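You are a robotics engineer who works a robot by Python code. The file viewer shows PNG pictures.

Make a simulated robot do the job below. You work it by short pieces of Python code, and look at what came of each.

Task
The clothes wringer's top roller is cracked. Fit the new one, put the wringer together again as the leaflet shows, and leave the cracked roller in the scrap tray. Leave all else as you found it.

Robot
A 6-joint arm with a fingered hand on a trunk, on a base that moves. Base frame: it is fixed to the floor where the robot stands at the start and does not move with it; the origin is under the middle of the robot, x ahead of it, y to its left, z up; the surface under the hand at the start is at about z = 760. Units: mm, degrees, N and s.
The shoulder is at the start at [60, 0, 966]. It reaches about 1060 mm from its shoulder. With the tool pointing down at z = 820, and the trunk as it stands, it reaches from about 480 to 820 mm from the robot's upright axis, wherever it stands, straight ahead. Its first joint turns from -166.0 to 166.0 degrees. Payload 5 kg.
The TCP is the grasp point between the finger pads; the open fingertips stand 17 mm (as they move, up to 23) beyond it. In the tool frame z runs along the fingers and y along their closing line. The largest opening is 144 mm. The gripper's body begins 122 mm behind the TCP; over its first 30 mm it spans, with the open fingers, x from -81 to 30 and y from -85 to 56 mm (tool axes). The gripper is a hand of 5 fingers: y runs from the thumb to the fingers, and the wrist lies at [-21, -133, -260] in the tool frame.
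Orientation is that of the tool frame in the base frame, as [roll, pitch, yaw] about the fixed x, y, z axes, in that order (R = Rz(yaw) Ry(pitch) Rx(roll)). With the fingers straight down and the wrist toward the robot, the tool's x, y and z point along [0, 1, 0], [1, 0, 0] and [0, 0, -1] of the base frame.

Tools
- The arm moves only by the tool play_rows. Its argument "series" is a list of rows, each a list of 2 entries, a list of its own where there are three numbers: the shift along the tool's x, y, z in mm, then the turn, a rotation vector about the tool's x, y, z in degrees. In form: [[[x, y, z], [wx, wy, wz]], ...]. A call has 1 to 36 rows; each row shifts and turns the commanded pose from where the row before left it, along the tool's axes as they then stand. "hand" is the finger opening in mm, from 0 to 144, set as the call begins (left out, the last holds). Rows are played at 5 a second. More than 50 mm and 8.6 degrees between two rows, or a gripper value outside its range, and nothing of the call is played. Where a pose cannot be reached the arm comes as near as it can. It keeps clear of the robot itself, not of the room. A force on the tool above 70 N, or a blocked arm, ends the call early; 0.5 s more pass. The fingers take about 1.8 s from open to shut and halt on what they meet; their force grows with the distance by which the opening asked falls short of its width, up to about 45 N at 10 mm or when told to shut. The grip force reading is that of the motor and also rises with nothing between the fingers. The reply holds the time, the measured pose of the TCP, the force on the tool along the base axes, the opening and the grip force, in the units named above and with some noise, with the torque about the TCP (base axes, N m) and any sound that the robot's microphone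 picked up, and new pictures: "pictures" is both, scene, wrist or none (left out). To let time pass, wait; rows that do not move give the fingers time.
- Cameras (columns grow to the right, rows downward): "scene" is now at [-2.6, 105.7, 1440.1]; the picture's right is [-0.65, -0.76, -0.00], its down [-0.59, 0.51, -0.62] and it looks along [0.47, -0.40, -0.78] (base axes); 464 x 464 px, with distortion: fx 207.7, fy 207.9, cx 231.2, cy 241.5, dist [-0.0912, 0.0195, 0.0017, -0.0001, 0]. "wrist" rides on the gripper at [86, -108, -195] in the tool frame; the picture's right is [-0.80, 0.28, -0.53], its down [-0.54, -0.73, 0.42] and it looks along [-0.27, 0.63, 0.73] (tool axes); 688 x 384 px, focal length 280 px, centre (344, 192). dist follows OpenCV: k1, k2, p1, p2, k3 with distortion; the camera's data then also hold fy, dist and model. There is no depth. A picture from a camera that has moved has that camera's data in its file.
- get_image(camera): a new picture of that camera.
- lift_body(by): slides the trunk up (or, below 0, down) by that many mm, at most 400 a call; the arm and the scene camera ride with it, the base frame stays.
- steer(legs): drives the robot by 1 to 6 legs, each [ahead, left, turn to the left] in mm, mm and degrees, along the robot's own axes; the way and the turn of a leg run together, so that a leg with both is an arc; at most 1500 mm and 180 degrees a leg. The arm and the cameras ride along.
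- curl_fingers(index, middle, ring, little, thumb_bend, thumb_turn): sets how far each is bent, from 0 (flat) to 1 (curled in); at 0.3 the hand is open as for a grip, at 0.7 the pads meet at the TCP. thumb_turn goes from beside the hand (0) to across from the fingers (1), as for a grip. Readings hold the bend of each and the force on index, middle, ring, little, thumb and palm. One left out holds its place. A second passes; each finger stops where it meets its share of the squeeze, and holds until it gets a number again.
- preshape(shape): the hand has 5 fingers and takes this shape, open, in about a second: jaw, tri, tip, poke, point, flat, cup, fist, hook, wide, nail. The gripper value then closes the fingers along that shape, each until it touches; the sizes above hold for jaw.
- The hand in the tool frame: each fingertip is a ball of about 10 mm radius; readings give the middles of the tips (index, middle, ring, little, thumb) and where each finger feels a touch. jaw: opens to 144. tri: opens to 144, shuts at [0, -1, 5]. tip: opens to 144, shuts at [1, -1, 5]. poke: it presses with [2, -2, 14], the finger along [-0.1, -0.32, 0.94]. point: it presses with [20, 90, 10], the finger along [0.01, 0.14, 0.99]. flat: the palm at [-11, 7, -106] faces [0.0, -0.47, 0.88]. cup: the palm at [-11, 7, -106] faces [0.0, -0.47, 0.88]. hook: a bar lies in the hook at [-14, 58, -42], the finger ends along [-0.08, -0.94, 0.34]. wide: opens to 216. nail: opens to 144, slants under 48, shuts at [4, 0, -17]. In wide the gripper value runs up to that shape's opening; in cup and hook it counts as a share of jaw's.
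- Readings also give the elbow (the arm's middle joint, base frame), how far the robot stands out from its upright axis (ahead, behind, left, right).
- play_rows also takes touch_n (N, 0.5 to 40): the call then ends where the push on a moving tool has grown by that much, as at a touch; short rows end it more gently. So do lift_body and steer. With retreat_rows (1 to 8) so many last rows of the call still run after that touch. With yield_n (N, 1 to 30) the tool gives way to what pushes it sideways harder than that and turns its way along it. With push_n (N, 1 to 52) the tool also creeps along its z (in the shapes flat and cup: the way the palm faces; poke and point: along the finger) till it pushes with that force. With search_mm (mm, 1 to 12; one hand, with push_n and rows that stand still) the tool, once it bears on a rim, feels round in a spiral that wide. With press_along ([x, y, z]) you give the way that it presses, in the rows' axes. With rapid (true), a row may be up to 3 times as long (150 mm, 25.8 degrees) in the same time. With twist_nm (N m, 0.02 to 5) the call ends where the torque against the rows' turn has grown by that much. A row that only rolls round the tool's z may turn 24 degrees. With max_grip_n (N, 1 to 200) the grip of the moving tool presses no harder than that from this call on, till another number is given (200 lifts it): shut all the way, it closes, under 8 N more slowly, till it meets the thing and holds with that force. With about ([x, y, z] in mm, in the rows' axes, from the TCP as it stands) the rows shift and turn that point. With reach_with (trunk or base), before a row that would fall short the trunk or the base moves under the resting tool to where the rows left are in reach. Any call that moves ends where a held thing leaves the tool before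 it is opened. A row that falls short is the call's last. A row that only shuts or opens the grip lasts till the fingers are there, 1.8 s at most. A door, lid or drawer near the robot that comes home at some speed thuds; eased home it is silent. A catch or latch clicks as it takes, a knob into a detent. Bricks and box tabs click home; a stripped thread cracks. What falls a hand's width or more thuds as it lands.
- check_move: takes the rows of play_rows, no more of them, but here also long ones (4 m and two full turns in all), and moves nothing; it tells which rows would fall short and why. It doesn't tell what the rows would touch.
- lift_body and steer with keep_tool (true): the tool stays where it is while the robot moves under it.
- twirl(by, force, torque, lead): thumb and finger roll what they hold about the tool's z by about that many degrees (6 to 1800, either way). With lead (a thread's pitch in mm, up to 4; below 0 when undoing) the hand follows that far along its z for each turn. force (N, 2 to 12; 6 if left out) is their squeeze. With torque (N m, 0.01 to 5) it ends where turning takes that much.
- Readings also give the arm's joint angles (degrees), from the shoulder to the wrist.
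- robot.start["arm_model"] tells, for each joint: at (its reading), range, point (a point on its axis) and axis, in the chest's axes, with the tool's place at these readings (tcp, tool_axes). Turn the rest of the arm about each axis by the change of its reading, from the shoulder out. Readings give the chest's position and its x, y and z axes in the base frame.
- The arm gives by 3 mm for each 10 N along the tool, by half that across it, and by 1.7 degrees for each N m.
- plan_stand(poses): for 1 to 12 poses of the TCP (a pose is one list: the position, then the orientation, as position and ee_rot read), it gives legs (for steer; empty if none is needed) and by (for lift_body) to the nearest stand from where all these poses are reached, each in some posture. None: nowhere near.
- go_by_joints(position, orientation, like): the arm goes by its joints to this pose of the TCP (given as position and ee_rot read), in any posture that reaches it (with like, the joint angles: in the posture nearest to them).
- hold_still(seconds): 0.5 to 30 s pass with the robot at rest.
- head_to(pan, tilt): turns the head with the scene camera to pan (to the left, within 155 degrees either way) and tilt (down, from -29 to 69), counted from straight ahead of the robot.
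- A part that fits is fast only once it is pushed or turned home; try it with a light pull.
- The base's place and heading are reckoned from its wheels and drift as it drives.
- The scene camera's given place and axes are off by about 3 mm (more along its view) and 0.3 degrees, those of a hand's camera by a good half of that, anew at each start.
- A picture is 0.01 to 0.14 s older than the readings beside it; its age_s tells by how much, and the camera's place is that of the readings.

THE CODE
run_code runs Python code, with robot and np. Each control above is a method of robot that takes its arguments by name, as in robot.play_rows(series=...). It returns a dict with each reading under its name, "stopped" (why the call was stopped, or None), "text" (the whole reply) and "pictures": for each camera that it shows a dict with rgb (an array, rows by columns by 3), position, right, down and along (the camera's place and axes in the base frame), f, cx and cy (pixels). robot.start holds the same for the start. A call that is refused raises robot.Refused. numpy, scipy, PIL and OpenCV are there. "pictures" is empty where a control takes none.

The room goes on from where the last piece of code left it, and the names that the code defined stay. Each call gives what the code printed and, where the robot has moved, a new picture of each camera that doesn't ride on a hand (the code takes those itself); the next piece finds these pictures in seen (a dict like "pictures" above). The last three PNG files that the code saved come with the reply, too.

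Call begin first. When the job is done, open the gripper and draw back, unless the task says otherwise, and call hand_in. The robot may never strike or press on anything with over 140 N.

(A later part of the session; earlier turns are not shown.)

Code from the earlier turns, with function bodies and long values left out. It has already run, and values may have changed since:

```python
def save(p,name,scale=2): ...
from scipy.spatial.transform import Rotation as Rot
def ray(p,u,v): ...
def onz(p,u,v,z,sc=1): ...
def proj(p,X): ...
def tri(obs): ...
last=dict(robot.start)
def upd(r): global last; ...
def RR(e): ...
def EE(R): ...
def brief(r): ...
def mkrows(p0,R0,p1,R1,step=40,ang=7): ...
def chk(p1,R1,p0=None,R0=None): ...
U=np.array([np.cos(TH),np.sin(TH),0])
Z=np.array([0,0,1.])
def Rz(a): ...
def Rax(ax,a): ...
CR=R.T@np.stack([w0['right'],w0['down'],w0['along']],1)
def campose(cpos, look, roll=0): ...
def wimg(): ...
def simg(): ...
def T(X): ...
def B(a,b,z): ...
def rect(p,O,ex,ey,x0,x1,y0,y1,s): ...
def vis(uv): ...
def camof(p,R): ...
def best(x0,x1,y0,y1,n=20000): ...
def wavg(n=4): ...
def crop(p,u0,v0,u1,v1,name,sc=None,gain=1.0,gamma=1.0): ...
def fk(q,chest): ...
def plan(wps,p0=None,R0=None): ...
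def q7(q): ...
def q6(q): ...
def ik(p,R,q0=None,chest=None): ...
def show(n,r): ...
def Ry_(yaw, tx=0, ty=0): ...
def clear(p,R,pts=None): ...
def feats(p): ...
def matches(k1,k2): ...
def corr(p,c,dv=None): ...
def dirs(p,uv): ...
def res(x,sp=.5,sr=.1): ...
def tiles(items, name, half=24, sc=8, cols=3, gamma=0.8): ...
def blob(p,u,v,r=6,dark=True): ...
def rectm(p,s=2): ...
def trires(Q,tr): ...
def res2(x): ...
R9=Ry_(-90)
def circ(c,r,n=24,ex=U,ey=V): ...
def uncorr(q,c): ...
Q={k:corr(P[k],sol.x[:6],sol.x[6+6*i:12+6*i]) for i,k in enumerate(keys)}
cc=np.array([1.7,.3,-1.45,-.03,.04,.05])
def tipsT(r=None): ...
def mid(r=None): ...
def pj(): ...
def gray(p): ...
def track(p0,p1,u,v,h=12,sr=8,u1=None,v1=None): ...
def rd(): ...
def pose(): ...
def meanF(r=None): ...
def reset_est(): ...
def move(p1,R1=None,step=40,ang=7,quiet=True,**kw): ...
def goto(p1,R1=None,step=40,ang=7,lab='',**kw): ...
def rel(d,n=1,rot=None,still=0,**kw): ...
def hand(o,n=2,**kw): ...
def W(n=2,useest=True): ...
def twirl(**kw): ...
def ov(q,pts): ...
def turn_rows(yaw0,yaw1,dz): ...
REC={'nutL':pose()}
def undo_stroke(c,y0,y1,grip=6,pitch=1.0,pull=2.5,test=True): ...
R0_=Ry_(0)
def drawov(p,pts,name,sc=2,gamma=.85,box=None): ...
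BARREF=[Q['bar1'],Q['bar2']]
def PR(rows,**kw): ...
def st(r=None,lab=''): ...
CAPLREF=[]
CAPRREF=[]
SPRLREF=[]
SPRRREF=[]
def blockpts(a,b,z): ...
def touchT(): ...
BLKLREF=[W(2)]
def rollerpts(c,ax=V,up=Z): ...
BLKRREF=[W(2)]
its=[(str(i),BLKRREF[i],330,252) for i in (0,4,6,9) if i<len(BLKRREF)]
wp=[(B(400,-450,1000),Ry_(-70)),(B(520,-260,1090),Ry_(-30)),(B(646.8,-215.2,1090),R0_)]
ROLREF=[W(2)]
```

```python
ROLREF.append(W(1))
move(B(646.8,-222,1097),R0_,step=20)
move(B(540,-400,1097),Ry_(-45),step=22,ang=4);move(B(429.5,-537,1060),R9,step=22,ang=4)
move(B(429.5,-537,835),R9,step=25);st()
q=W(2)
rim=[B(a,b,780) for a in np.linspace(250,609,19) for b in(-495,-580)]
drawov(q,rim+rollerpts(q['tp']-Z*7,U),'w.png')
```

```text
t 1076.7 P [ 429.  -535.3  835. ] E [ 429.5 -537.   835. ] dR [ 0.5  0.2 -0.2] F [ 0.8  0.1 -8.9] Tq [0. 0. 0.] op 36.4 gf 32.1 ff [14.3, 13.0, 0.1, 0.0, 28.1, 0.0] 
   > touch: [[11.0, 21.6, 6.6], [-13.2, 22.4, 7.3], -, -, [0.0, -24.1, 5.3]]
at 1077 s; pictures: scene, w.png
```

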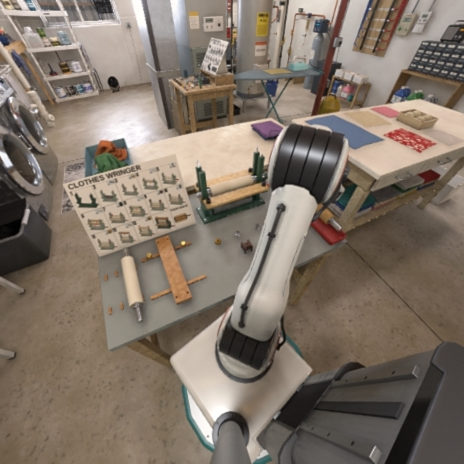

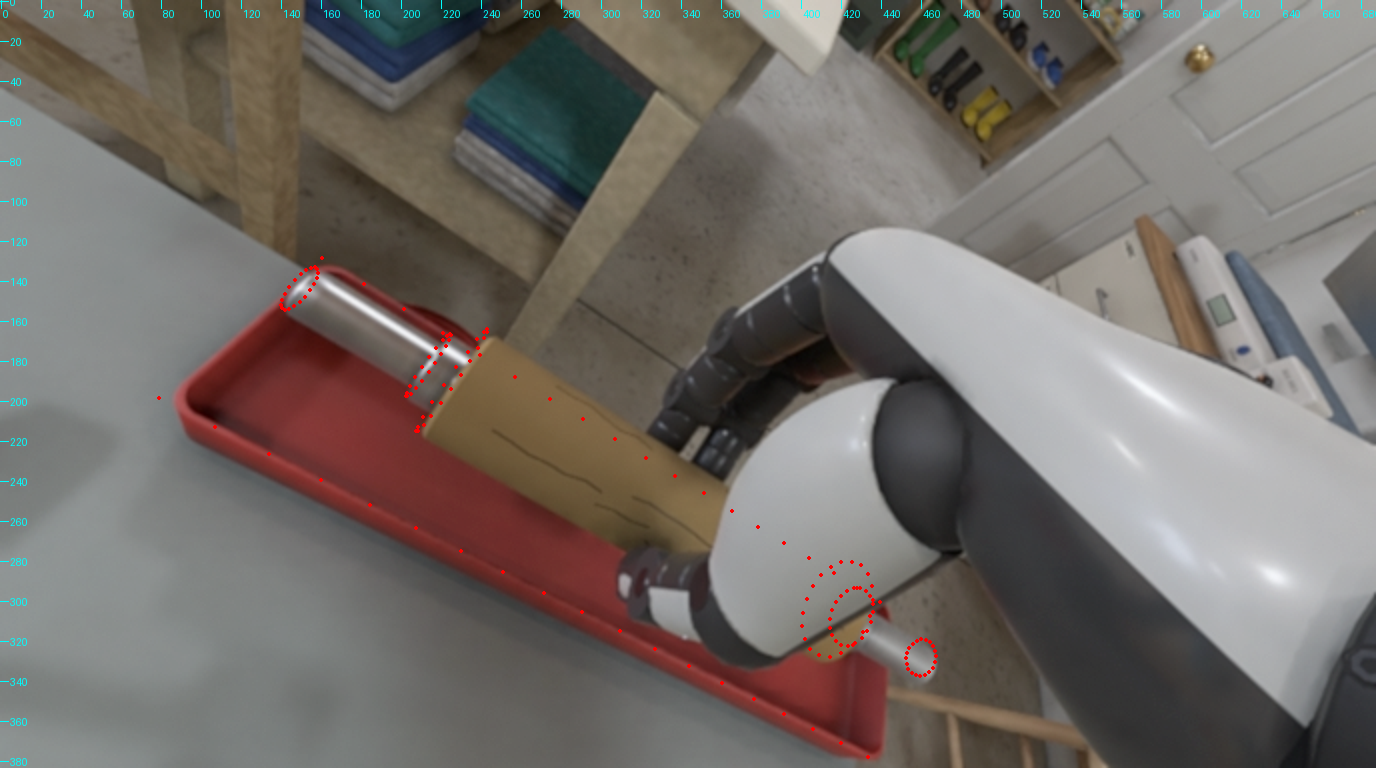

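```python
rel((-1,-.5,-25),3)
r=rel((0,0,-22),22,touch_n=5);st(r)
r=rel((0,0,-1),1,still=3);st(r)
```

```text
t 1081.3 P [ 427.6 -535.6  801.9] E [ 428.5 -537.5  804.6] dR [ 0.2  0.1 -0.4] F [ 0.7  0.4 -9. ] Tq [ 0.01 -0.03 -0.02] op 36.5 gf 32.4 ff [13.7, 14.9, 0.1, 0.0, 28.8, 0.1] STOP stopped in row 13: the force on the tool changed by as much 
   > touch: [[12.1, 22.2, 7.3], [-12.9, 23.4, 7.6], -, -, [-0.2, -23.9, 5.0]]
 t 1082.1 P [ 427.4 -535.9  801.8] E [ 428.5 -537.5  803.6] dR [ 0.1  0.1 -0.3] F [ 0.2  0.6 -6.7] Tq [-0.09  0.01  0.  ] op 36.5 gf 32.1 ff [13.8, 16.3, 0.1, 0.1, 29.0, 0.0] 
   > touch: [[12.6, 22.5, 7.2], [-12.9, 24.1, 7.4], -, -, [0.2, -24.4, 4.4]]
at 1082 s; pictures: scene
```

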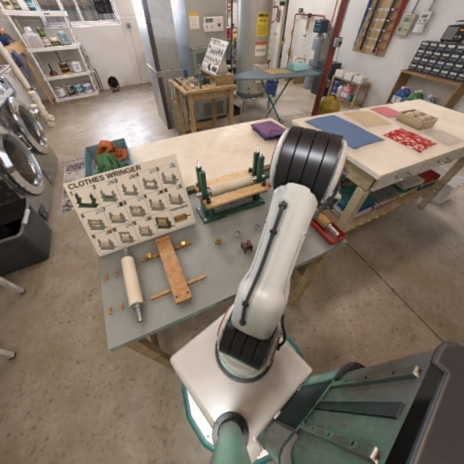

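```python
r=rel((0,0,2),1,still=2);st(r)
for g in (12,7,4):
    hand(0,4,max_grip_n=g);st()
    if meanF()[2]>-3: break
hand(54,1);st()
reset_est()
rel((0,0,50),4)
q=W(2);drawov(q,[],'w.png')
```

```text
t 1082.8 P [ 427.3 -537.2  801.7] E [ 428.5 -537.5  805.6] dR [ 0.2  0.1 -0.3] F [-0.4  0.1 -8.6] Tq [-0.01  0.02  0.04] op 36.0 gf 32.2 ff [13.8, 13.9, 0.0, 0.1, 28.7, 0.0] 
   > touch: [[11.9, 22.2, 7.4], [-12.7, 21.7, 7.7], -, -, [0.0, -23.4, 4.8]]
   (est off by [-0.1 -1.3  5. ] )
 t 1084.1 P [ 428.3 -538.8  809.6] E [ 428.4 -538.8  810.6] dR [-0.  -0.1 -0.1] F [-0.1 -0.1 -3.4] Tq [-0.03 -0.01  0.08] op 33.9 gf 5.4 ff [1.7, 2.2, 0.0, 0.0, 3.7, 0.0] 
   > touch: [[11.8, 17.7, 10.1], [-13.1, 17.8, 9.5], -, -, [-0.3, -19.2, 8.7]]
 t 1085.0 P [ 428.3 -539.   810. ] E [ 428.4 -538.8  810.6] dR [-0.  -0.1 -0.1] F [-0.7 -0.5  4.8] Tq [ 0.02 -0.03  0.03] op 31.8 gf 4.9 ff [2.1, 2.7, 0.1, 0.1, 4.0, 0.0] 
   > touch: [[12.2, 17.3, 9.9], [-11.7, 17.8, 10.1], -, -, [-0.1, -19.3, 8.7]]
 t 1087.3 P [ 428.6 -539.3  809.9] E [ 428.4 -538.8  810.6] dR [-0.  -0.1  0. ] F [-0.4  0.   2. ] Tq [ 0.01 -0.02  0.03] op 54.1 gf 0.1 ff [0.0, 0.1, 0.2, 0.0, 0.1, 0.0] 
   (est off by [-1.6  1.4 -6.7] )
at 1089 s; pictures: scene, w.png
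```

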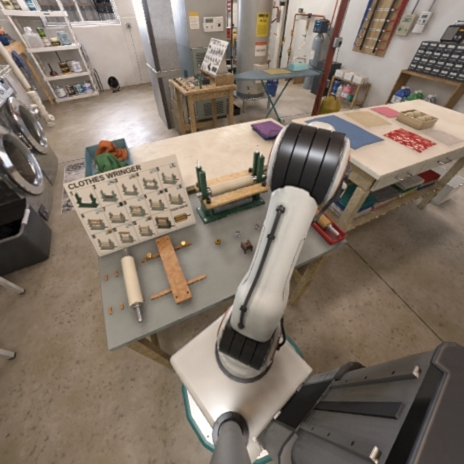

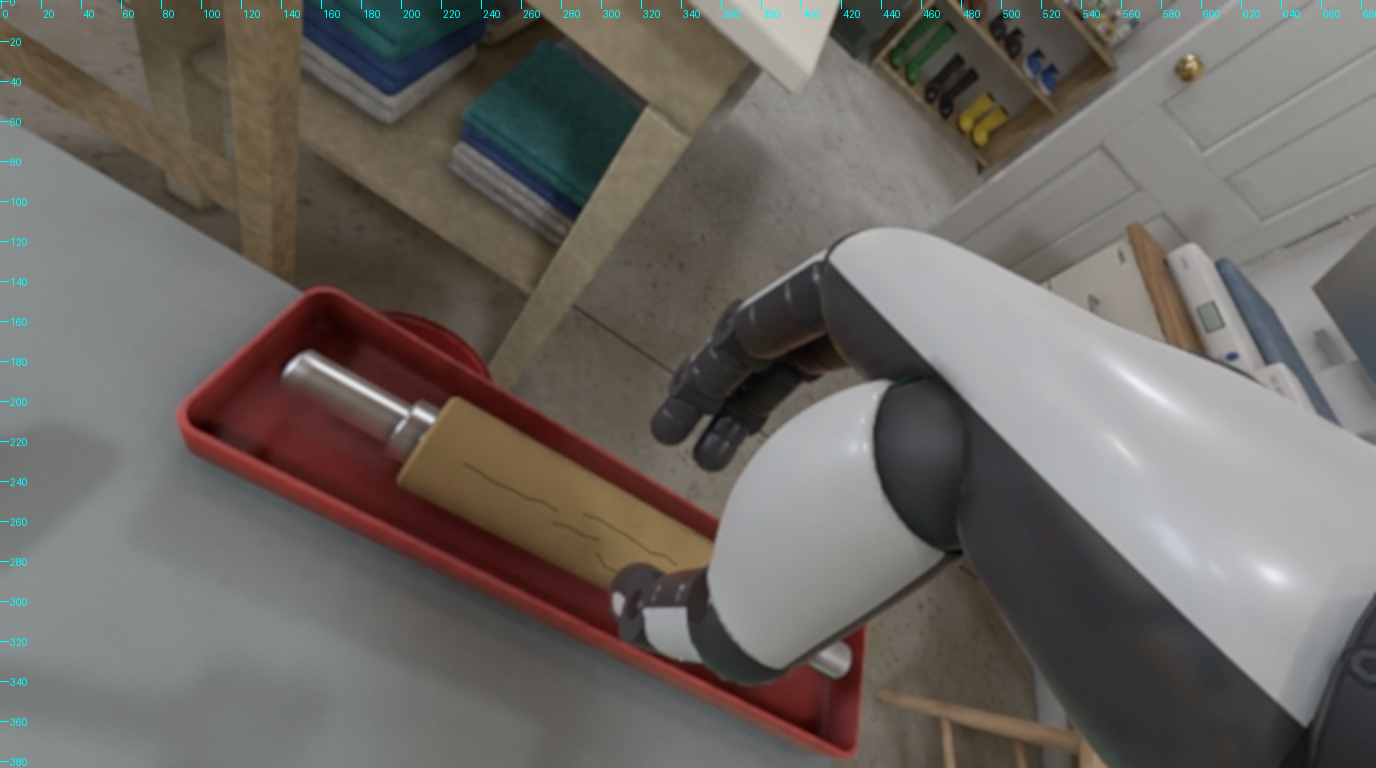

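```python
hand(72,1)
wp=[(B(429,-500,930),R9),(B(440,-100,930),R9),(B(429,281,900),R9),(B(429,281,835),R9)]
if plan(wp+[(B(429,281,785),R9)]):
    for x in wp[:-1]: move(*x)
    goto(*wp[-1],step=15)
q=W(3);Q['nr0']=q
drawov(q,rollerpts(B(429,281,783),U),'w.png')
X=B(429,281,783)
tiles([(n,q,*proj(q,X+U*t)[0],proj(q,rollerpts(X,U))) for n,t in(('far',150),('farrub',103),('near',-150))],'t.png',half=34,sc=7)
```

```text
9 every row is in reach
 t 1100.0 P [428.9 281.3 835.5] E [429.  281.1 835.1] dR [-0.1 -0.1 -0.2] F [ 0.4 -0.2  0.2] Tq [ 0.01 -0.02  0.01] op 69.5 gf 0.1 ff [0.0, 0.0, 0.1, 0.0, 0.0, 0.0]
at 1101 s; pictures: scene, w.png, t.png
```

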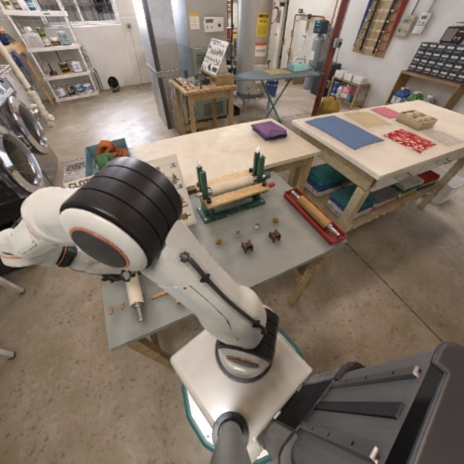

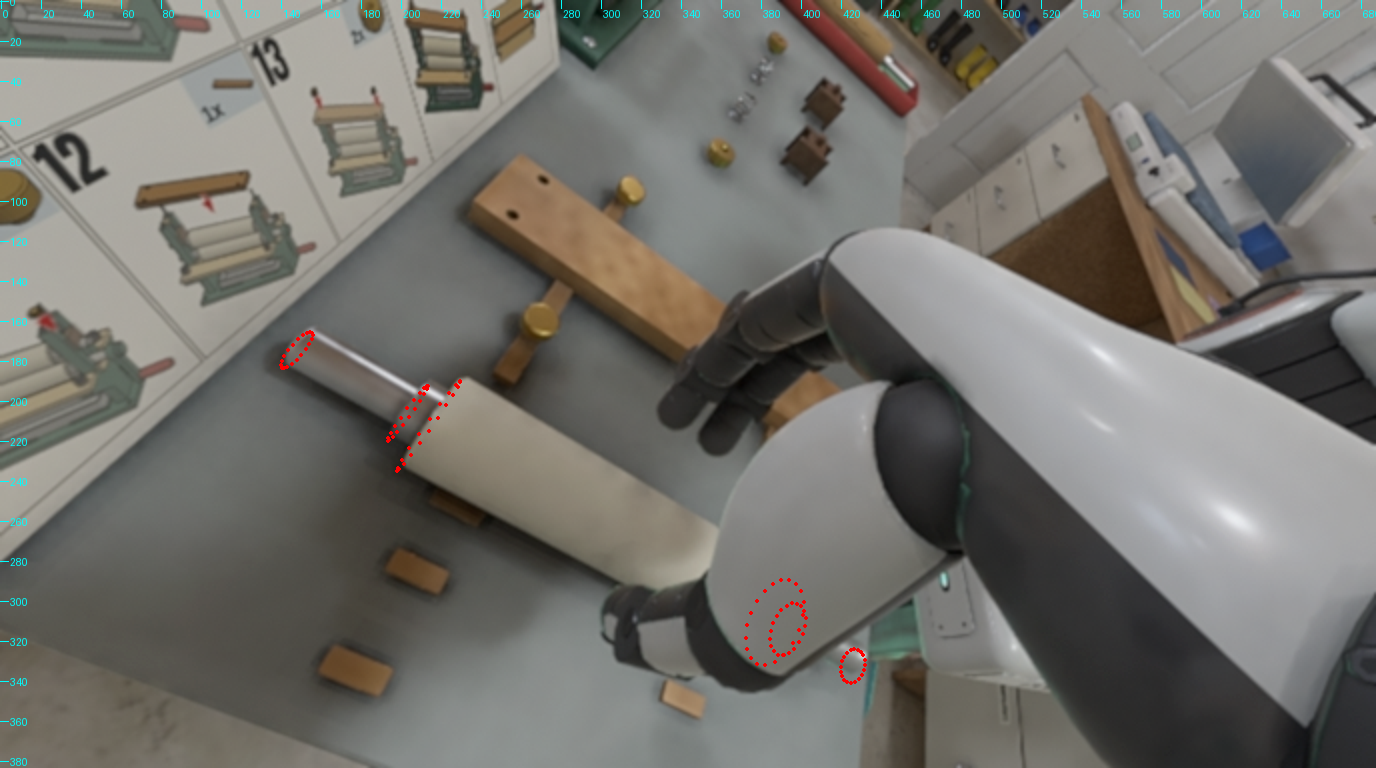

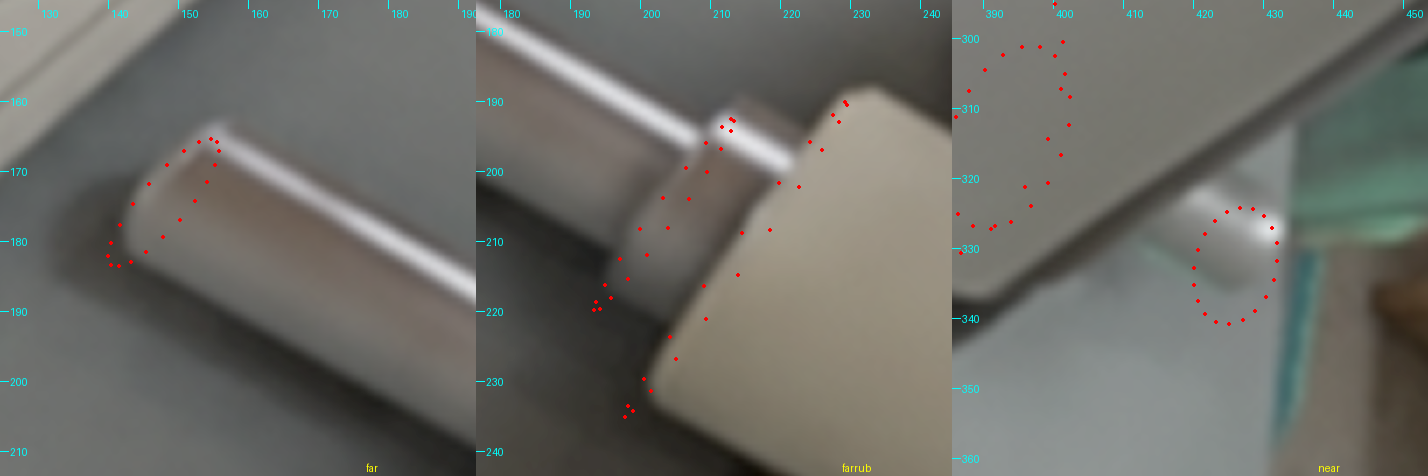

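```python
show('far',tri([(Q['nr0'],148.8,173),(Q['s2'],107.5,199.5),(Q['w2'],146,157.8)]))
show('near',tri([(Q['nr0'],427,327.6),(Q['s2'],384.5,341.5)]))
Rn=Ry_(-89.6)
goto(B(429.3,278,835),Rn)
goto(B(429.3,278,785.5),Rn,step=8,touch_n=4)
hand(0,1,max_grip_n=34);hand(0,6);st();print(touchT())
Q['nr1']=W(2)
r=rel((0,0,6),3,still=3);st()
r=rel((0,0,30),6,still=3);st()
q=W(2);Q['nr2']=q
tiles([('new',q,155,150),('old',ROLREF[3],155,150),('new',q,450,322),('old',ROLREF[3],450,322)],'t.png',half=30,sc=6,cols=4)
```

```text
far [590.61 278.88 780.79] [1.5, 0.9, 0.9]
near [279.05 280.53 793.43] [0.4, 0.4]
 t 1101.4 P [429.9 278.4 834.7] E [429.4 278.1 834.9] dR [-0.1  0.1  0.3] F [-0.4 -0.5  0.2] Tq [-0.   -0.03  0.  ] op 69.5 gf 0.1 ff [0.0, 0.0, 0.0, 0.1, 0.0, 0.0] 
 t 1104.0 P [430.4 276.6 785.2] E [429.5 277.8 785.4] dR [-0.1  0.1  0.3] F [0.1 0.1 0.1] Tq [ 0.04  0.02 -0.03] op 69.5 gf 0.1 ff [0.0, 0.0, 0.0, 0.0, 0.0, 0.0] 
 t 1107.3 P [430.3 276.5 784.9] E [429.5 277.8 785.4] dR [-0.1 -0.   0.2] F [-0.6 -0.2  0.3] Tq [-0.01 -0.01 -0.05] op 36.6 gf 33.9 ff [18.8, 15.2, 0.0, 0.0, 33.4, 0.0] 
   > touch: [[13.1, 21.8, 5.3], [-12.1, 22.4, 4.6], -, -, [-0.3, -23.6, 2.8]]
[array([443.5, 254.7, 779.6]), array([418.3, 254. , 780.3]), None, None, array([429.9, 300.1, 782.1])]
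 t 1109.2 P [428.7 276.6 788.9] E [429.5 277.8 791.4] dR [-0.2  0.1  0.4] F [ 0.3  0.  -8.6] Tq [0.02 0.04 0.  ] op 35.6 gf 33.8 ff [18.2, 14.5, 0.0, 0.0, 32.3, 0.0] 
   > touch: [[12.8, 21.8, 4.5], [-11.6, 22.4, 5.0], -, -, [1.3, -23.1, 3.9]]
 t 1111.1 P [429.9 276.9 821. ] E [429.5 277.8 821.4] dR [-0.3  0.1  0.4] F [-0.1 -0.4 -8.8] Tq [ 0.02 -0.    0.  ] op 35.6 gf 33.7 ff [18.3, 14.4, 0.0, 0.0, 32.4, 0.0] 
   > touch: [[13.1, 21.8, 5.3], [-11.8, 22.1, 4.3], -, -, [1.3, -22.9, 3.5]]
at 1112 s; pictures: scene, t.png
```

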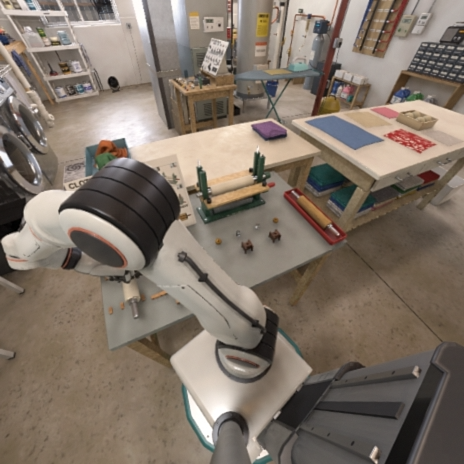

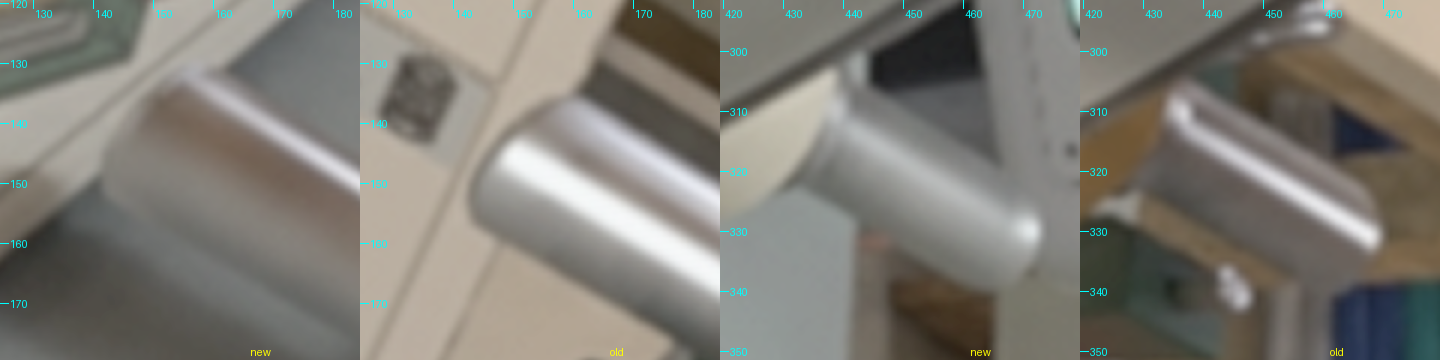

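```python
wp=[(B(429,270,950),Rn),(B(450,100,1097),R9),(B(540,-100,1097),Ry_(-45)),(B(646.9,-224,1097),R0_)]
if plan(wp):
    for x in wp: move(*x,step=22,ang=4)
    move(B(646.9,-224,1052),R0_,step=8);st()
q=W(3);Q['nr3']=q
tiles([('new',q,185,190),('old',ROLREF[5],185,190),('new',q,425,335),('old',ROLREF[5],425,335)],'t.png',half=62,sc=5,cols=2)
print(T(q['tp']),T(ROLREF[5]['tp']))
```

```text
7 every row is in reach
 t 1124.4 P [ 648.5 -223.  1051.7] E [ 646.9 -224.  1052. ] dR [-0.2 -0.3 90. ] F [-0.3  0.3 -7.5] Tq [-0.04 -0.02  0.04] op 35.1 gf 34.0 ff [17.9, 15.5, 0.1, 0.2, 33.1, 0.0] 
   > touch: [[13.6, 21.5, 5.1], [-11.9, 22.5, 4.5], -, -, [-0.2, -24.0, 4.0]]
[ 648.48 -223.27 1051.9 ] [ 647.01 -222.42 1059.4 ]
at 1125 s; pictures: scene, t.png
```

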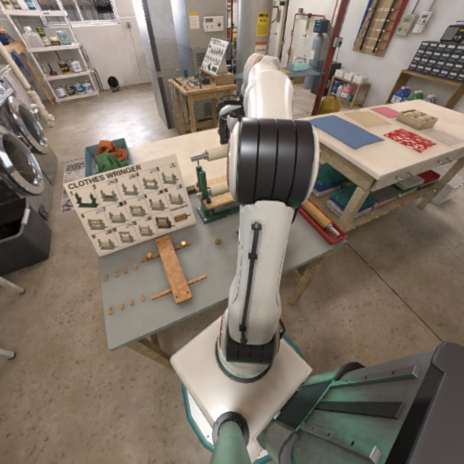

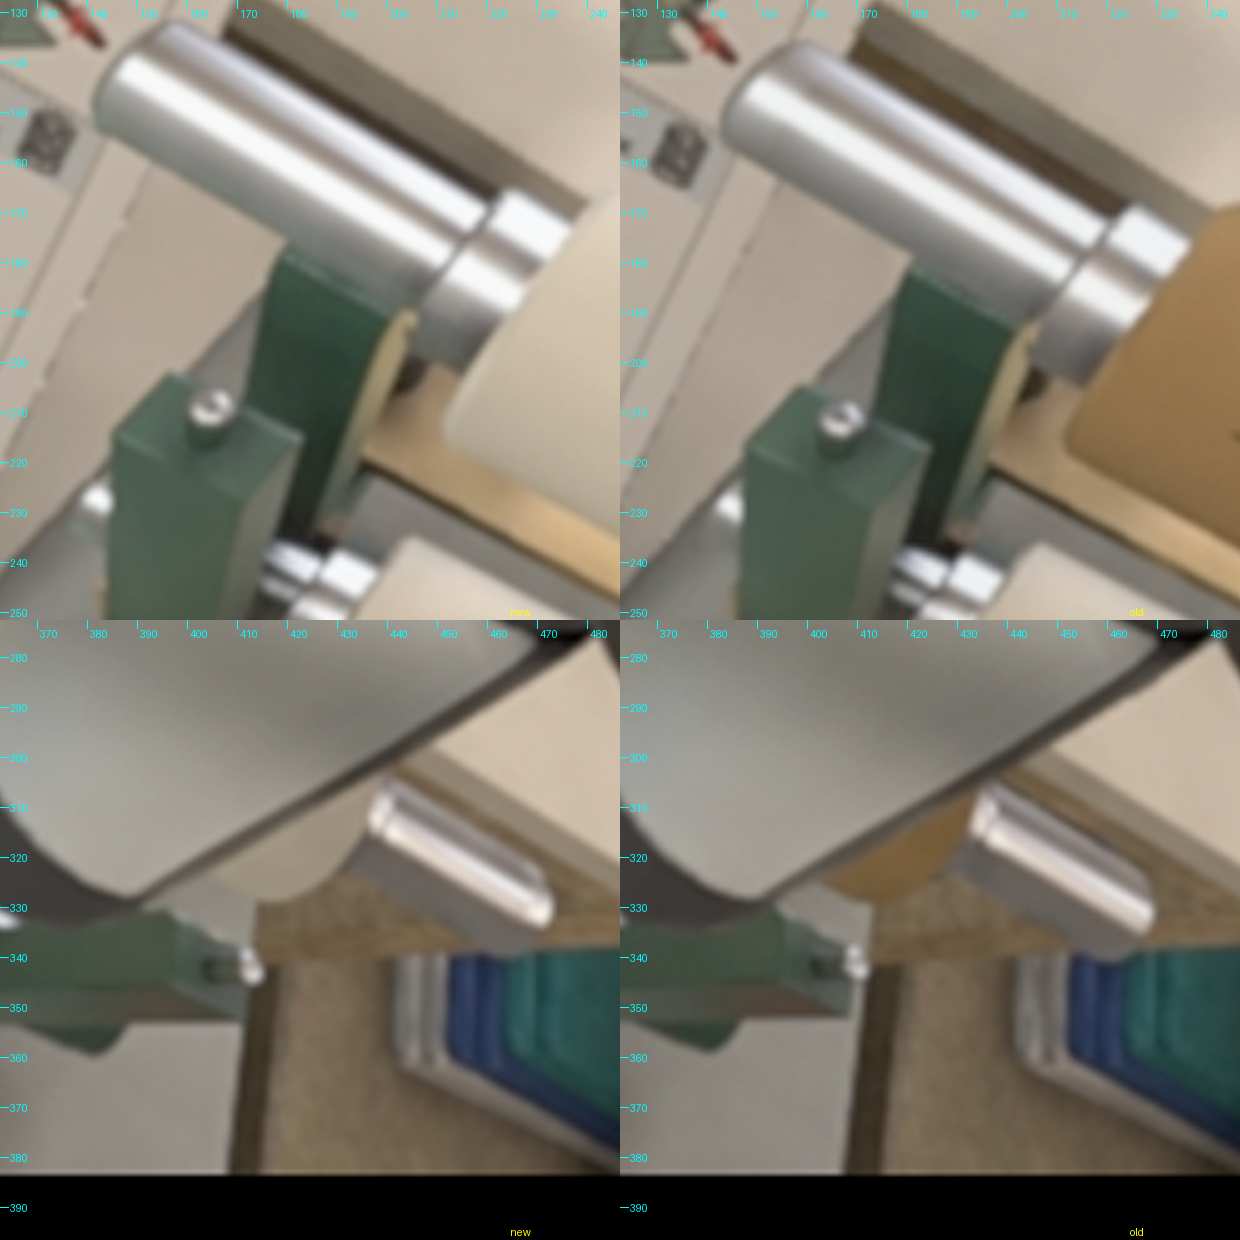

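```python
r=rel((0,0,-55),18,touch_n=4);st(r)
if not r['stopped']:
    r=rel((0,0,-57),19,touch_n=4,still=2);st(r)
q=W(3);Q['nr4']=q
tiles([('new',q,205,180),('old seated',Q['rol2'],205,180),('old +5',ROLREF[0],205,180)],'t.png',half=48,sc=5,gamma=.7)
```

```text
t 1129.3 P [ 648.1 -223.9  997.1] E [ 646.9 -224.   997. ] dR [-0.1  0.1 90.1] F [-0.  -1.8 -8.9] Tq [ 0.07 -0.01  0.01] op 34.8 gf 33.7 ff [17.9, 14.3, 0.1, 0.0, 32.4, 0.1] 
   > touch: [[13.2, 21.7, 5.1], [-11.2, 22.3, 5.1], -, -, [0.7, -23.3, 4.0]]
 t 1133.7 P [ 647.8 -223.3  941.2] E [ 646.9 -224.   940. ] dR [ 0.1  0.1 90.1] F [-0.2 -0.  -8.6] Tq [ 0.01 -0.04  0.04] op 35.1 gf 33.8 ff [19.5, 13.2, 0.0, 0.0, 32.9, 0.0] 
   > touch: [[12.1, 21.4, 4.7], [-13.0, 22.8, 5.0], -, -, [-0.1, -24.0, 3.9]]
at 1135 s; pictures: scene, t.png
```

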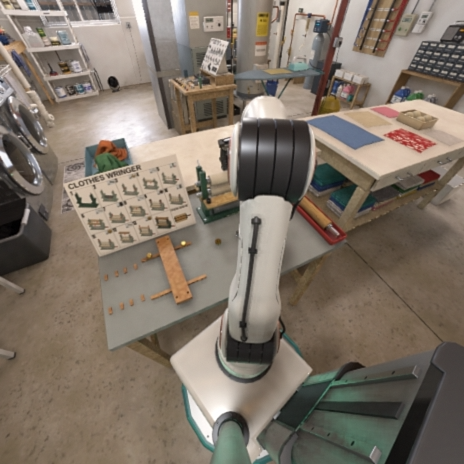

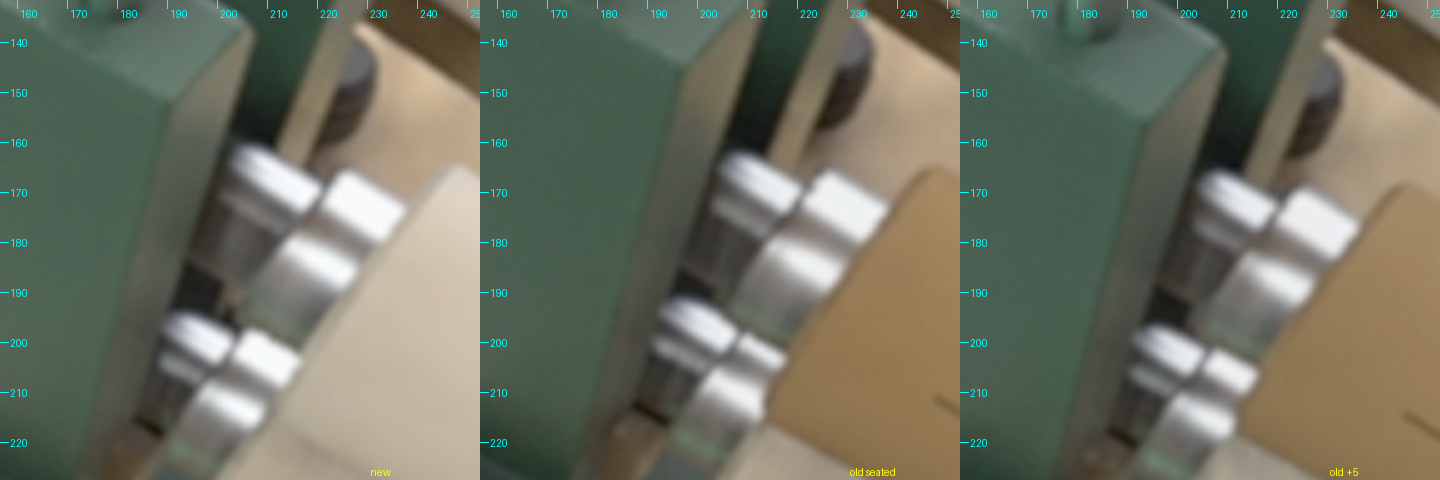

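```python
r=rel((0,1.7,0),2)
r=rel((0,0,-5),5,still=3);st()
q=W(2)
for i in range(4):
    r=rel((0,0,-1),1,still=3);st()
    if meanF()[2]>-3: break
q=W(3);Q['nr5']=q
tiles([('new',q,195,165),('old seated',Q['rol2'],195,165)],'t.png',half=66,sc=5,gamma=.7)
for (u,v) in((196,145),(160,122),(200,225),(247,170),(146,148)): print((u,v),track(Q['rol2'],q,u,v,9,8))
```

```text
t 1136.9 P [ 647.1 -223.5  934.6] E [ 646.9 -222.3  935. ] dR [-0.  -0.  90.2] F [ 0.  -0.  -8.7] Tq [-0.   -0.02  0.06] op 35.3 gf 34.0 ff [19.5, 13.4, 0.0, 0.0, 32.9, 0.0] 
   > touch: [[10.8, 22.0, 4.6], [-12.5, 22.0, 4.8], -, -, [-0.2, -23.4, 4.6]]
 t 1138.4 P [ 647.9 -222.1  933.9] E [ 646.9 -222.3  934. ] dR [-0.  -0.  90.1] F [-0.2 -0.1 -8.6] Tq [-0.01  0.03 -0.03] op 35.3 gf 34.1 ff [19.6, 13.7, 0.0, 0.0, 33.0, 0.0] 
   > touch: [[10.6, 22.7, 5.1], [-13.1, 21.6, 5.4], -, -, [-0.3, -24.3, 3.4]]
 t 1139.3 P [ 647.1 -221.6  933.5] E [ 646.9 -222.3  933. ] dR [-0.1  0.1 90.1] F [-0.4  0.3 -7.8] Tq [-0.04  0.01 -0.02] op 35.3 gf 34.4 ff [19.5, 13.7, 0.1, 0.0, 33.1, 0.0] 
   > touch: [[11.4, 22.4, 5.2], [-13.0, 21.7, 4.8], -, -, [-0.6, -24.8, 3.4]]
 t 1140.2 P [ 647.  -221.8  933.3] E [ 646.9 -222.3  932.4] dR [-0.  -0.  90.1] F [ 0.1  2.4 -4.5] Tq [0.01 0.   0.05] op 35.4 gf 34.0 ff [19.5, 14.0, 0.0, 0.0, 33.3, 0.0] 
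   > touch: [[10.8, 21.3, 5.0], [-12.4, 22.2, 4.4], -, -, [-0.1, -23.5, 3.3]]
 t 1141.2 P [ 646.9 -221.7  933.2] E [ 646.9 -222.2  931.7] dR [-0.1  0.1 90.1] F [ 0.2  1.2 -1.7] Tq [0.   0.03 0.02] op 35.7 gf 34.2 ff [19.3, 14.2, 0.1, 0.0, 33.3, 0.1] 
   > touch: [[11.1, 21.9, 4.5], [-12.6, 22.3, 4.2], -, -, [0.5, -23.9, 4.9]]
(196, 145) [-1.78  1.06]
(160, 122) [-2.34  0.65]
(200, 225) [-1.75  0.31]
(247, 170) None
(146, 148) [-1.65 -0.58]
at 1142 s; pictures: scene, t.png
```

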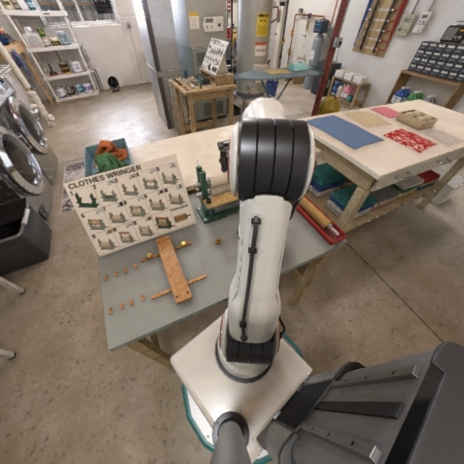

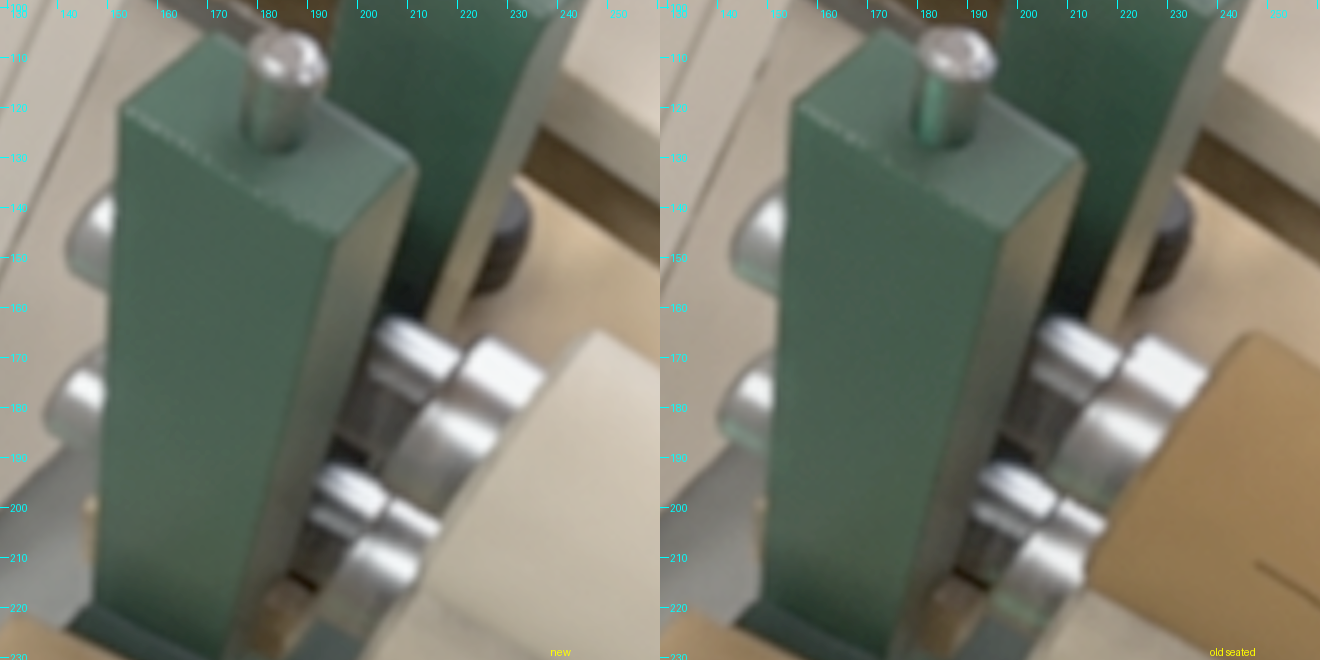

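```python
rel((0,0,-.6),1,still=3);st()
hand(50,1);hand(72,1);st();reset_est()
q=W(2)
rel((0,0,52),5,touch_n=4);q2=W(2);Q['nr6']=q2;st()
tiles([('new',q,195,165),('new up',q2,185,180),('old up',Q['rol0'],185,180)],'t.png',half=60,sc=4,gamma=.7)
rel((0,0,100),4)
```

```text
t 1143.0 P [ 646.9 -221.8  933.1] E [ 646.9 -222.2  931.4] dR [-0. -0. 90.] F [-0.6  0.6 -0.6] Tq [ 0.   -0.04 -0.05] op 35.3 gf 33.9 ff [19.0, 14.7, 0.1, 0.0, 33.5, 0.0] 
   > touch: [[11.9, 21.9, 4.0], [-13.4, 21.9, 5.2], -, -, [-0.1, -24.1, 4.3]]
 t 1147.0 P [ 647.  -221.8  933.5] E [ 646.9 -222.2  931.4] dR [-0.  -0.  90.1] F [ 0.1  0.1 -0.3] Tq [0.01 0.   0.03] op 68.0 gf 0.0 ff [0.1, 0.0, 0.0, 0.1, 0.0, 0.0] 
   (est off by [ 0.9 -0.1 -3.9] )
 t 1150.6 P [ 648.  -221.9  981.5] E [ 647.9 -221.9  981.6] dR [-0.  -0.  90.1] F [ 0.1 -0.  -0. ] Tq [-0.02  0.04  0.  ] op 68.0 gf 0.1 ff [0.0, 0.1, 0.0, 0.0, 0.1, 0.1]
at 1152 s; pictures: scene, t.png
```

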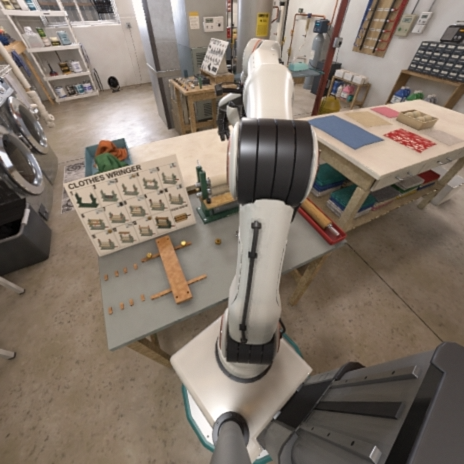

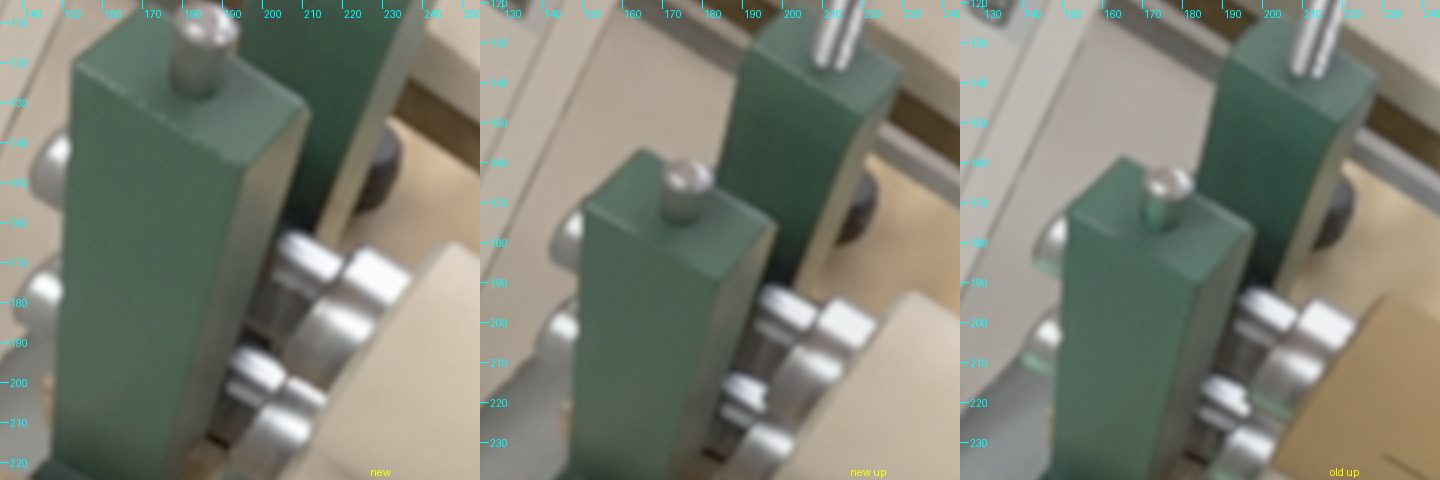

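```python
def offset(ref,cur,pts,h=8,sr=6,verbose=True):
    S=[]
    for X in pts:
        u,v=np.round(proj(ref,X)[0]);Xr=onz(ref,u,v,X[2]);u1,v1=np.round(proj(cur,Xr)[0])
        s=track(ref,cur,u,v,h,sr,u1,v1)
        if s is None: continue
        S.append(T(onz(cur,u+s[0],v+s[1],X[2])-Xr)[:2])
    S=np.array(S)
    if verbose: print('offsets',S.round(1).tolist())
    m=np.median(S,0);return B(m[0],m[1],0)
hand(46,1)
move(B(520,-260,1085),Ry_(-45));move(B(390,-300,1000),R9)
pp,Rp=REC['blkRpark']
goto(pp+Z*30,R9)
q=W(2);c=T(pp)
pts=[B(c[0]+da,c[1]+db,794) for da,db in((17,16),(17,-16),(-17,-16),(0,0))]
s=offset(Q['blkRp2'],q,pts)
goto(pp+s,R9,step=6,touch_n=3)
q2=W(2);s2=offset(Q['blkRp1'],q2,pts)
print(T(q2['tp']-Q['blkRp1']['tp']-s2))
tiles([('now',q2,330,252),('ref',Q['blkRp1'],330,252)],'t.png',half=48,sc=6,gamma=.6)
```

```text
t 1160.0 P [ 389.9 -300.   824.7] E [ 389.9 -300.   824.6] dR [ 0.  -0.1  0. ] F [ 0.1 -0.9  0.7] Tq [0.02 0.01 0.03] op 44.4 gf 0.1 ff [0.0, 0.0, 0.0, 0.0, 0.0, 0.1] 
offsets [[0.4, -0.9], [0.1, -1.1], [-0.0, -1.1], [-0.0, -1.1]]
 t 1162.9 P [ 390.5 -302.3  793.6] E [ 390.  -301.3  794.4] dR [-0.1 -0.   0. ] F [-0.7 -0.7  0.2] Tq [ 0.01 -0.02 -0.03] op 44.4 gf 0.0 ff [0.0, 0.1, 0.0, 0.0, 0.1, 0.0] 
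offsets [[-0.8, 0.5], [-0.3, 0.7], [-0.9, 0.3], [-0.9, 0.3]]
[ 0.96 -1.72 -0.19]
at 1164 s; pictures: scene, t.png
```

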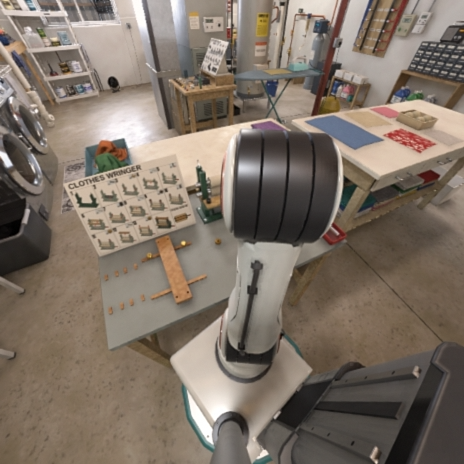

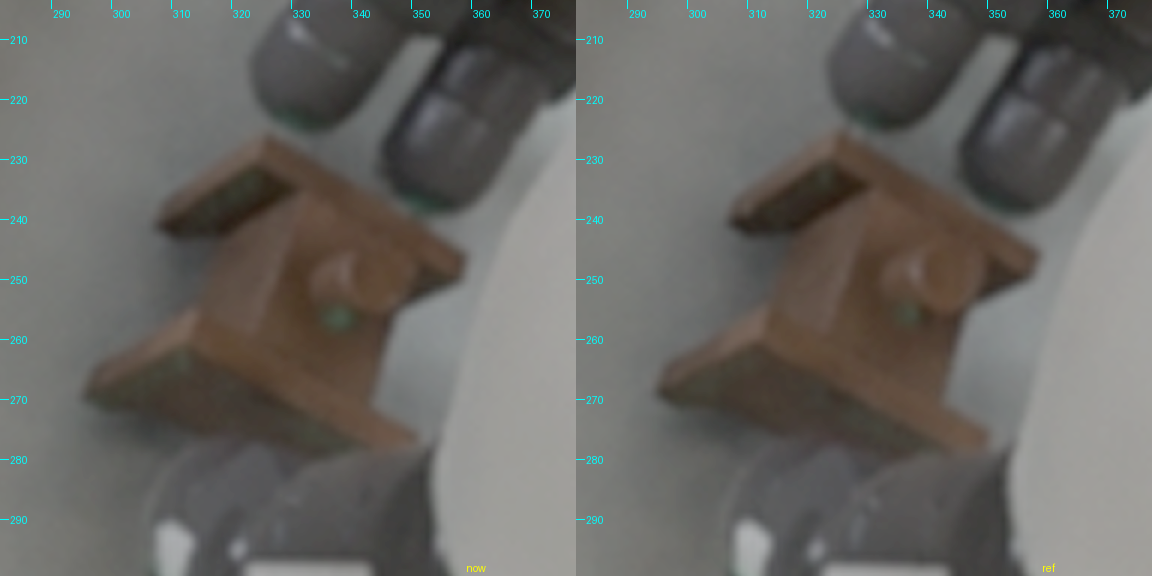

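```python
L=[]
for k,q in Q.items():
    if 'tp' in q:
        p=uncorr(q,cc);L.append(np.r_[q['tR'].T@(p['position']-q['tp']),np.degrees(Rot.from_matrix(np.linalg.inv(CR)@q['tR'].T@np.stack([p['right'],p['down'],p['along']],1)).as_rotvec())])
L=np.array(L);print(len(L),L.mean(0),L.std(0))
CPm=L.mean(0)[:3];CRm=Rot.from_matrix(CR).as_matrix()@Rot.from_rotvec(np.radians(L.mean(0)[3:])).as_matrix()
print(CPm,np.round(CRm,3).T.tolist())
def fixcam(q):
    C=q['tR']@CRm;p=dict(q);p.update(position=q['tp']+q['tR']@CPm,right=C[:,0],down=C[:,1],along=C[:,2]);return corr(p,cc)
for k in Q:
    if 'tp' in Q[k]: Q[k]=fixcam(Q[k])
for Ls in (BARREF,CAPLREF,CAPRREF,SPRLREF,SPRRREF,BLKLREF,BLKRREF,ROLREF): Ls[:]=[fixcam(q) for q in Ls]
_W=W
def W(n=2,useest=True): return fixcam(_W(n,useest))
q2=fixcam(q2);s2=offset(Q['blkRp1'],q2,pts);print(T(q2['tp']-Q['blkRp1']['tp']-s2))
```

```text
72 [  86.46 -108.85 -194.77    0.12    0.13   -0.22] [0.93 0.76 0.75 0.07 0.08 0.07]
[  86.46 -108.85 -194.77] [[-0.796, 0.284, -0.534], [-0.542, -0.726, 0.423], [-0.268, 0.626, 0.732]]
offsets [[-0.5, -1.1], [-0.1, -1.0], [-0.6, -1.5], [-0.7, -1.4]]
[ 0.69 -0.09 -0.19]
at 1164 s; pictures: none, as the robot has not moved
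```

```python
def relerr(ref,cur,pts,**kw):
    s=offset(ref,cur,pts,**kw);e=T(cur['tp']-ref['tp']-s);print('hand minus ref',e.round(2));return e
rel((-.7,0,0),1)
hand(0,1,max_grip_n=8);hand(0,4);st()
rel((0,0,25),4);st()
assert last['finger forces'][4]>3
move(B(420,-300,1000),R9);move(B(480,-330,1095),R9);move(B(647.7,-353.5,1095),R9)
ref=BLKRREF[9];goto(ref['tp'],R9,step=8,touch_n=3)
q=W(3)
PR_=[B(667.5,-352.5,1028),B(667.5,-352.5,1003),B(674,-342.5,1001)]
e=relerr(ref,q,PR_,h=6)
cb=T(ref['tp']);print('block in hand',[track(ref,q,u,v,6,5) for u,v in((299,268),(309,241),(313,256),(341,249))])
tiles([('now',q,320,252),('ref',ref,320,252)],'t.png',half=48,sc=7,gamma=.6)
```

```text
t 1166.1 P [ 389.5 -300.4  794.3] E [ 389.4 -301.1  794.4] dR [-0.1 -0.   0. ] F [-0.2 -0.1 -0.1] Tq [-0.02 -0.01  0.  ] op 30.7 gf 8.1 ff [3.5, 4.1, 0.0, 0.0, 7.7, 0.0] 
   > touch: [[11.5, 17.1, 5.4], [-11.5, 16.4, 5.2], -, -, [0.0, -18.1, 4.5]]
 t 1167.3 P [ 388.7 -300.5  819.5] E [ 389.3 -301.   819.4] dR [-0.1 -0.1 -0. ] F [-0.  -0.3  0.8] Tq [ 0.01 -0.02  0.  ] op 30.7 gf 8.0 ff [3.5, 4.1, 0.0, 0.0, 7.7, 0.0] 
   > touch: [[12.1, 17.2, 4.4], [-12.0, 17.6, 4.9], -, -, [-0.1, -17.1, 3.7]]
 t 1174.4 P [ 647.8 -353.5 1061.1] E [ 647.8 -353.6 1061. ] dR [ 0.4 -0.  -0.1] F [-0.5 -0.2  0.5] Tq [-0.   -0.02 -0.02] op 30.6 gf 8.3 ff [3.5, 3.9, 0.0, 0.0, 7.6, 0.0] 
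   > touch: [[11.7, 17.8, 5.5], [-12.2, 17.4, 5.8], -, -, [-0.3, -18.3, 4.3]]
offsets [[0.2, -0.2], [0.3, -0.2], [0.5, 0.5]]
hand minus ref [-0.34  0.2   0.02]
block in hand [array([ 0.81, -0.71]), array([-0.14, -0.51]), array([ 0.45, -0.76]), array([ 0.59, -0.85])]
at 1176 s; pictures: scene, t.png
```

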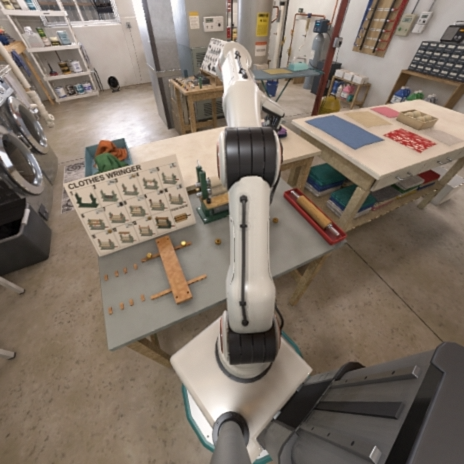

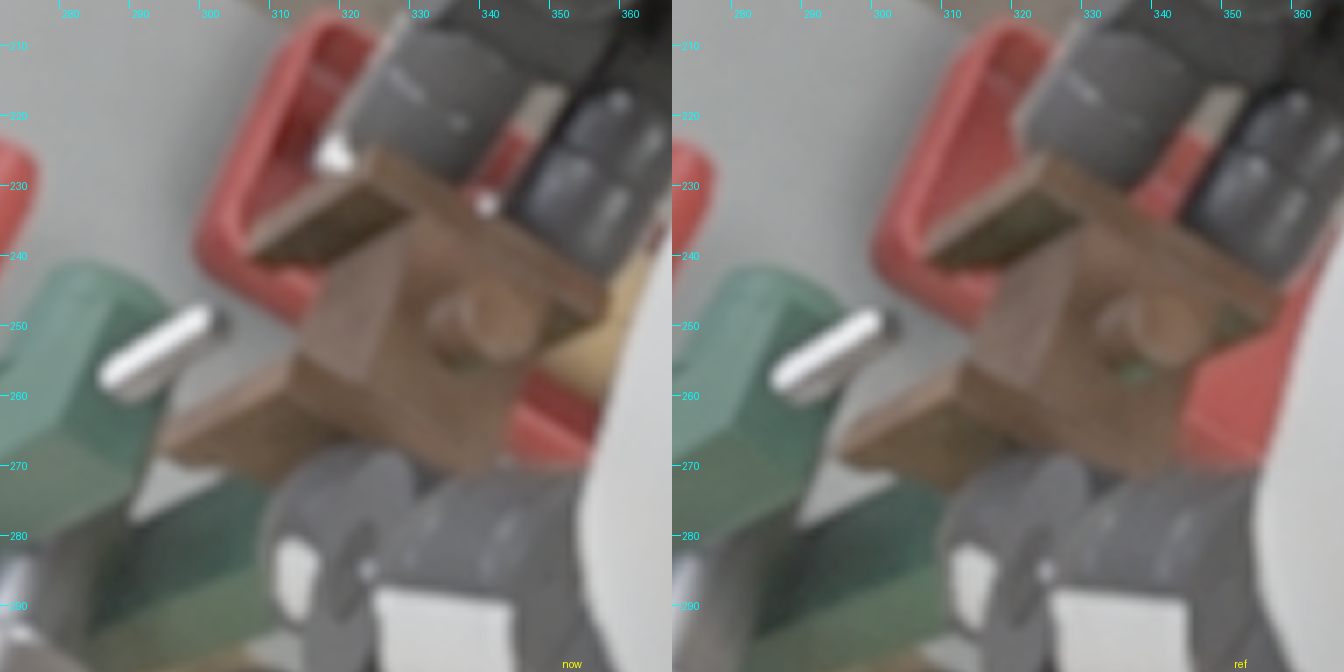

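```python
rel((.3,.5,0),1)
its=[]
for d in (28,20,36):
    r=rel((0,0,-d),d//2,touch_n=2.5);st(r)
    its.append((str(d),W(1),325,252))
    if r['stopped']: break
if not r['stopped']:
    r=rel((0,0,-10),12,touch_n=2);st(r);its.append(('end',W(2),325,252))
its.append(('ref seated',BLKRREF[0],325,252))
tiles(its,'t.png',half=48,sc=5,gamma=.6)
```

```text
t 1179.1 P [ 648.6 -353.  1035. ] E [ 648.2 -353.1 1033.2] dR [-0.1  0.2 -0.1] F [ 0.4 -0.5  1.6] Tq [-0.03  0.   -0.01] op 30.6 gf 7.9 ff [3.6, 4.4, 0.0, 0.0, 8.0, 0.1] 
   > touch: [[11.8, 16.3, 4.7], [-11.8, 16.7, 4.1], -, -, [0.4, -18.8, 4.2]]
 t 1180.2 P [ 648.  -351.4 1033.7] E [ 648.2 -353.1 1033.7] dR [ 0.   0.3 -0.1] F [-0.5  0.2  0.3] Tq [-0.02 -0.01  0.  ] op 30.2 gf 8.0 ff [3.7, 3.8, 0.0, 0.0, 7.5, 0.0] STOP stopped in row 2: the force on the tool changed by as much a
   > touch: [[13.2, 17.6, 5.3], [-13.3, 16.5, 6.7], -, -, [0.5, -18.7, 3.6]]
at 1181 s; pictures: scene, t.png
```

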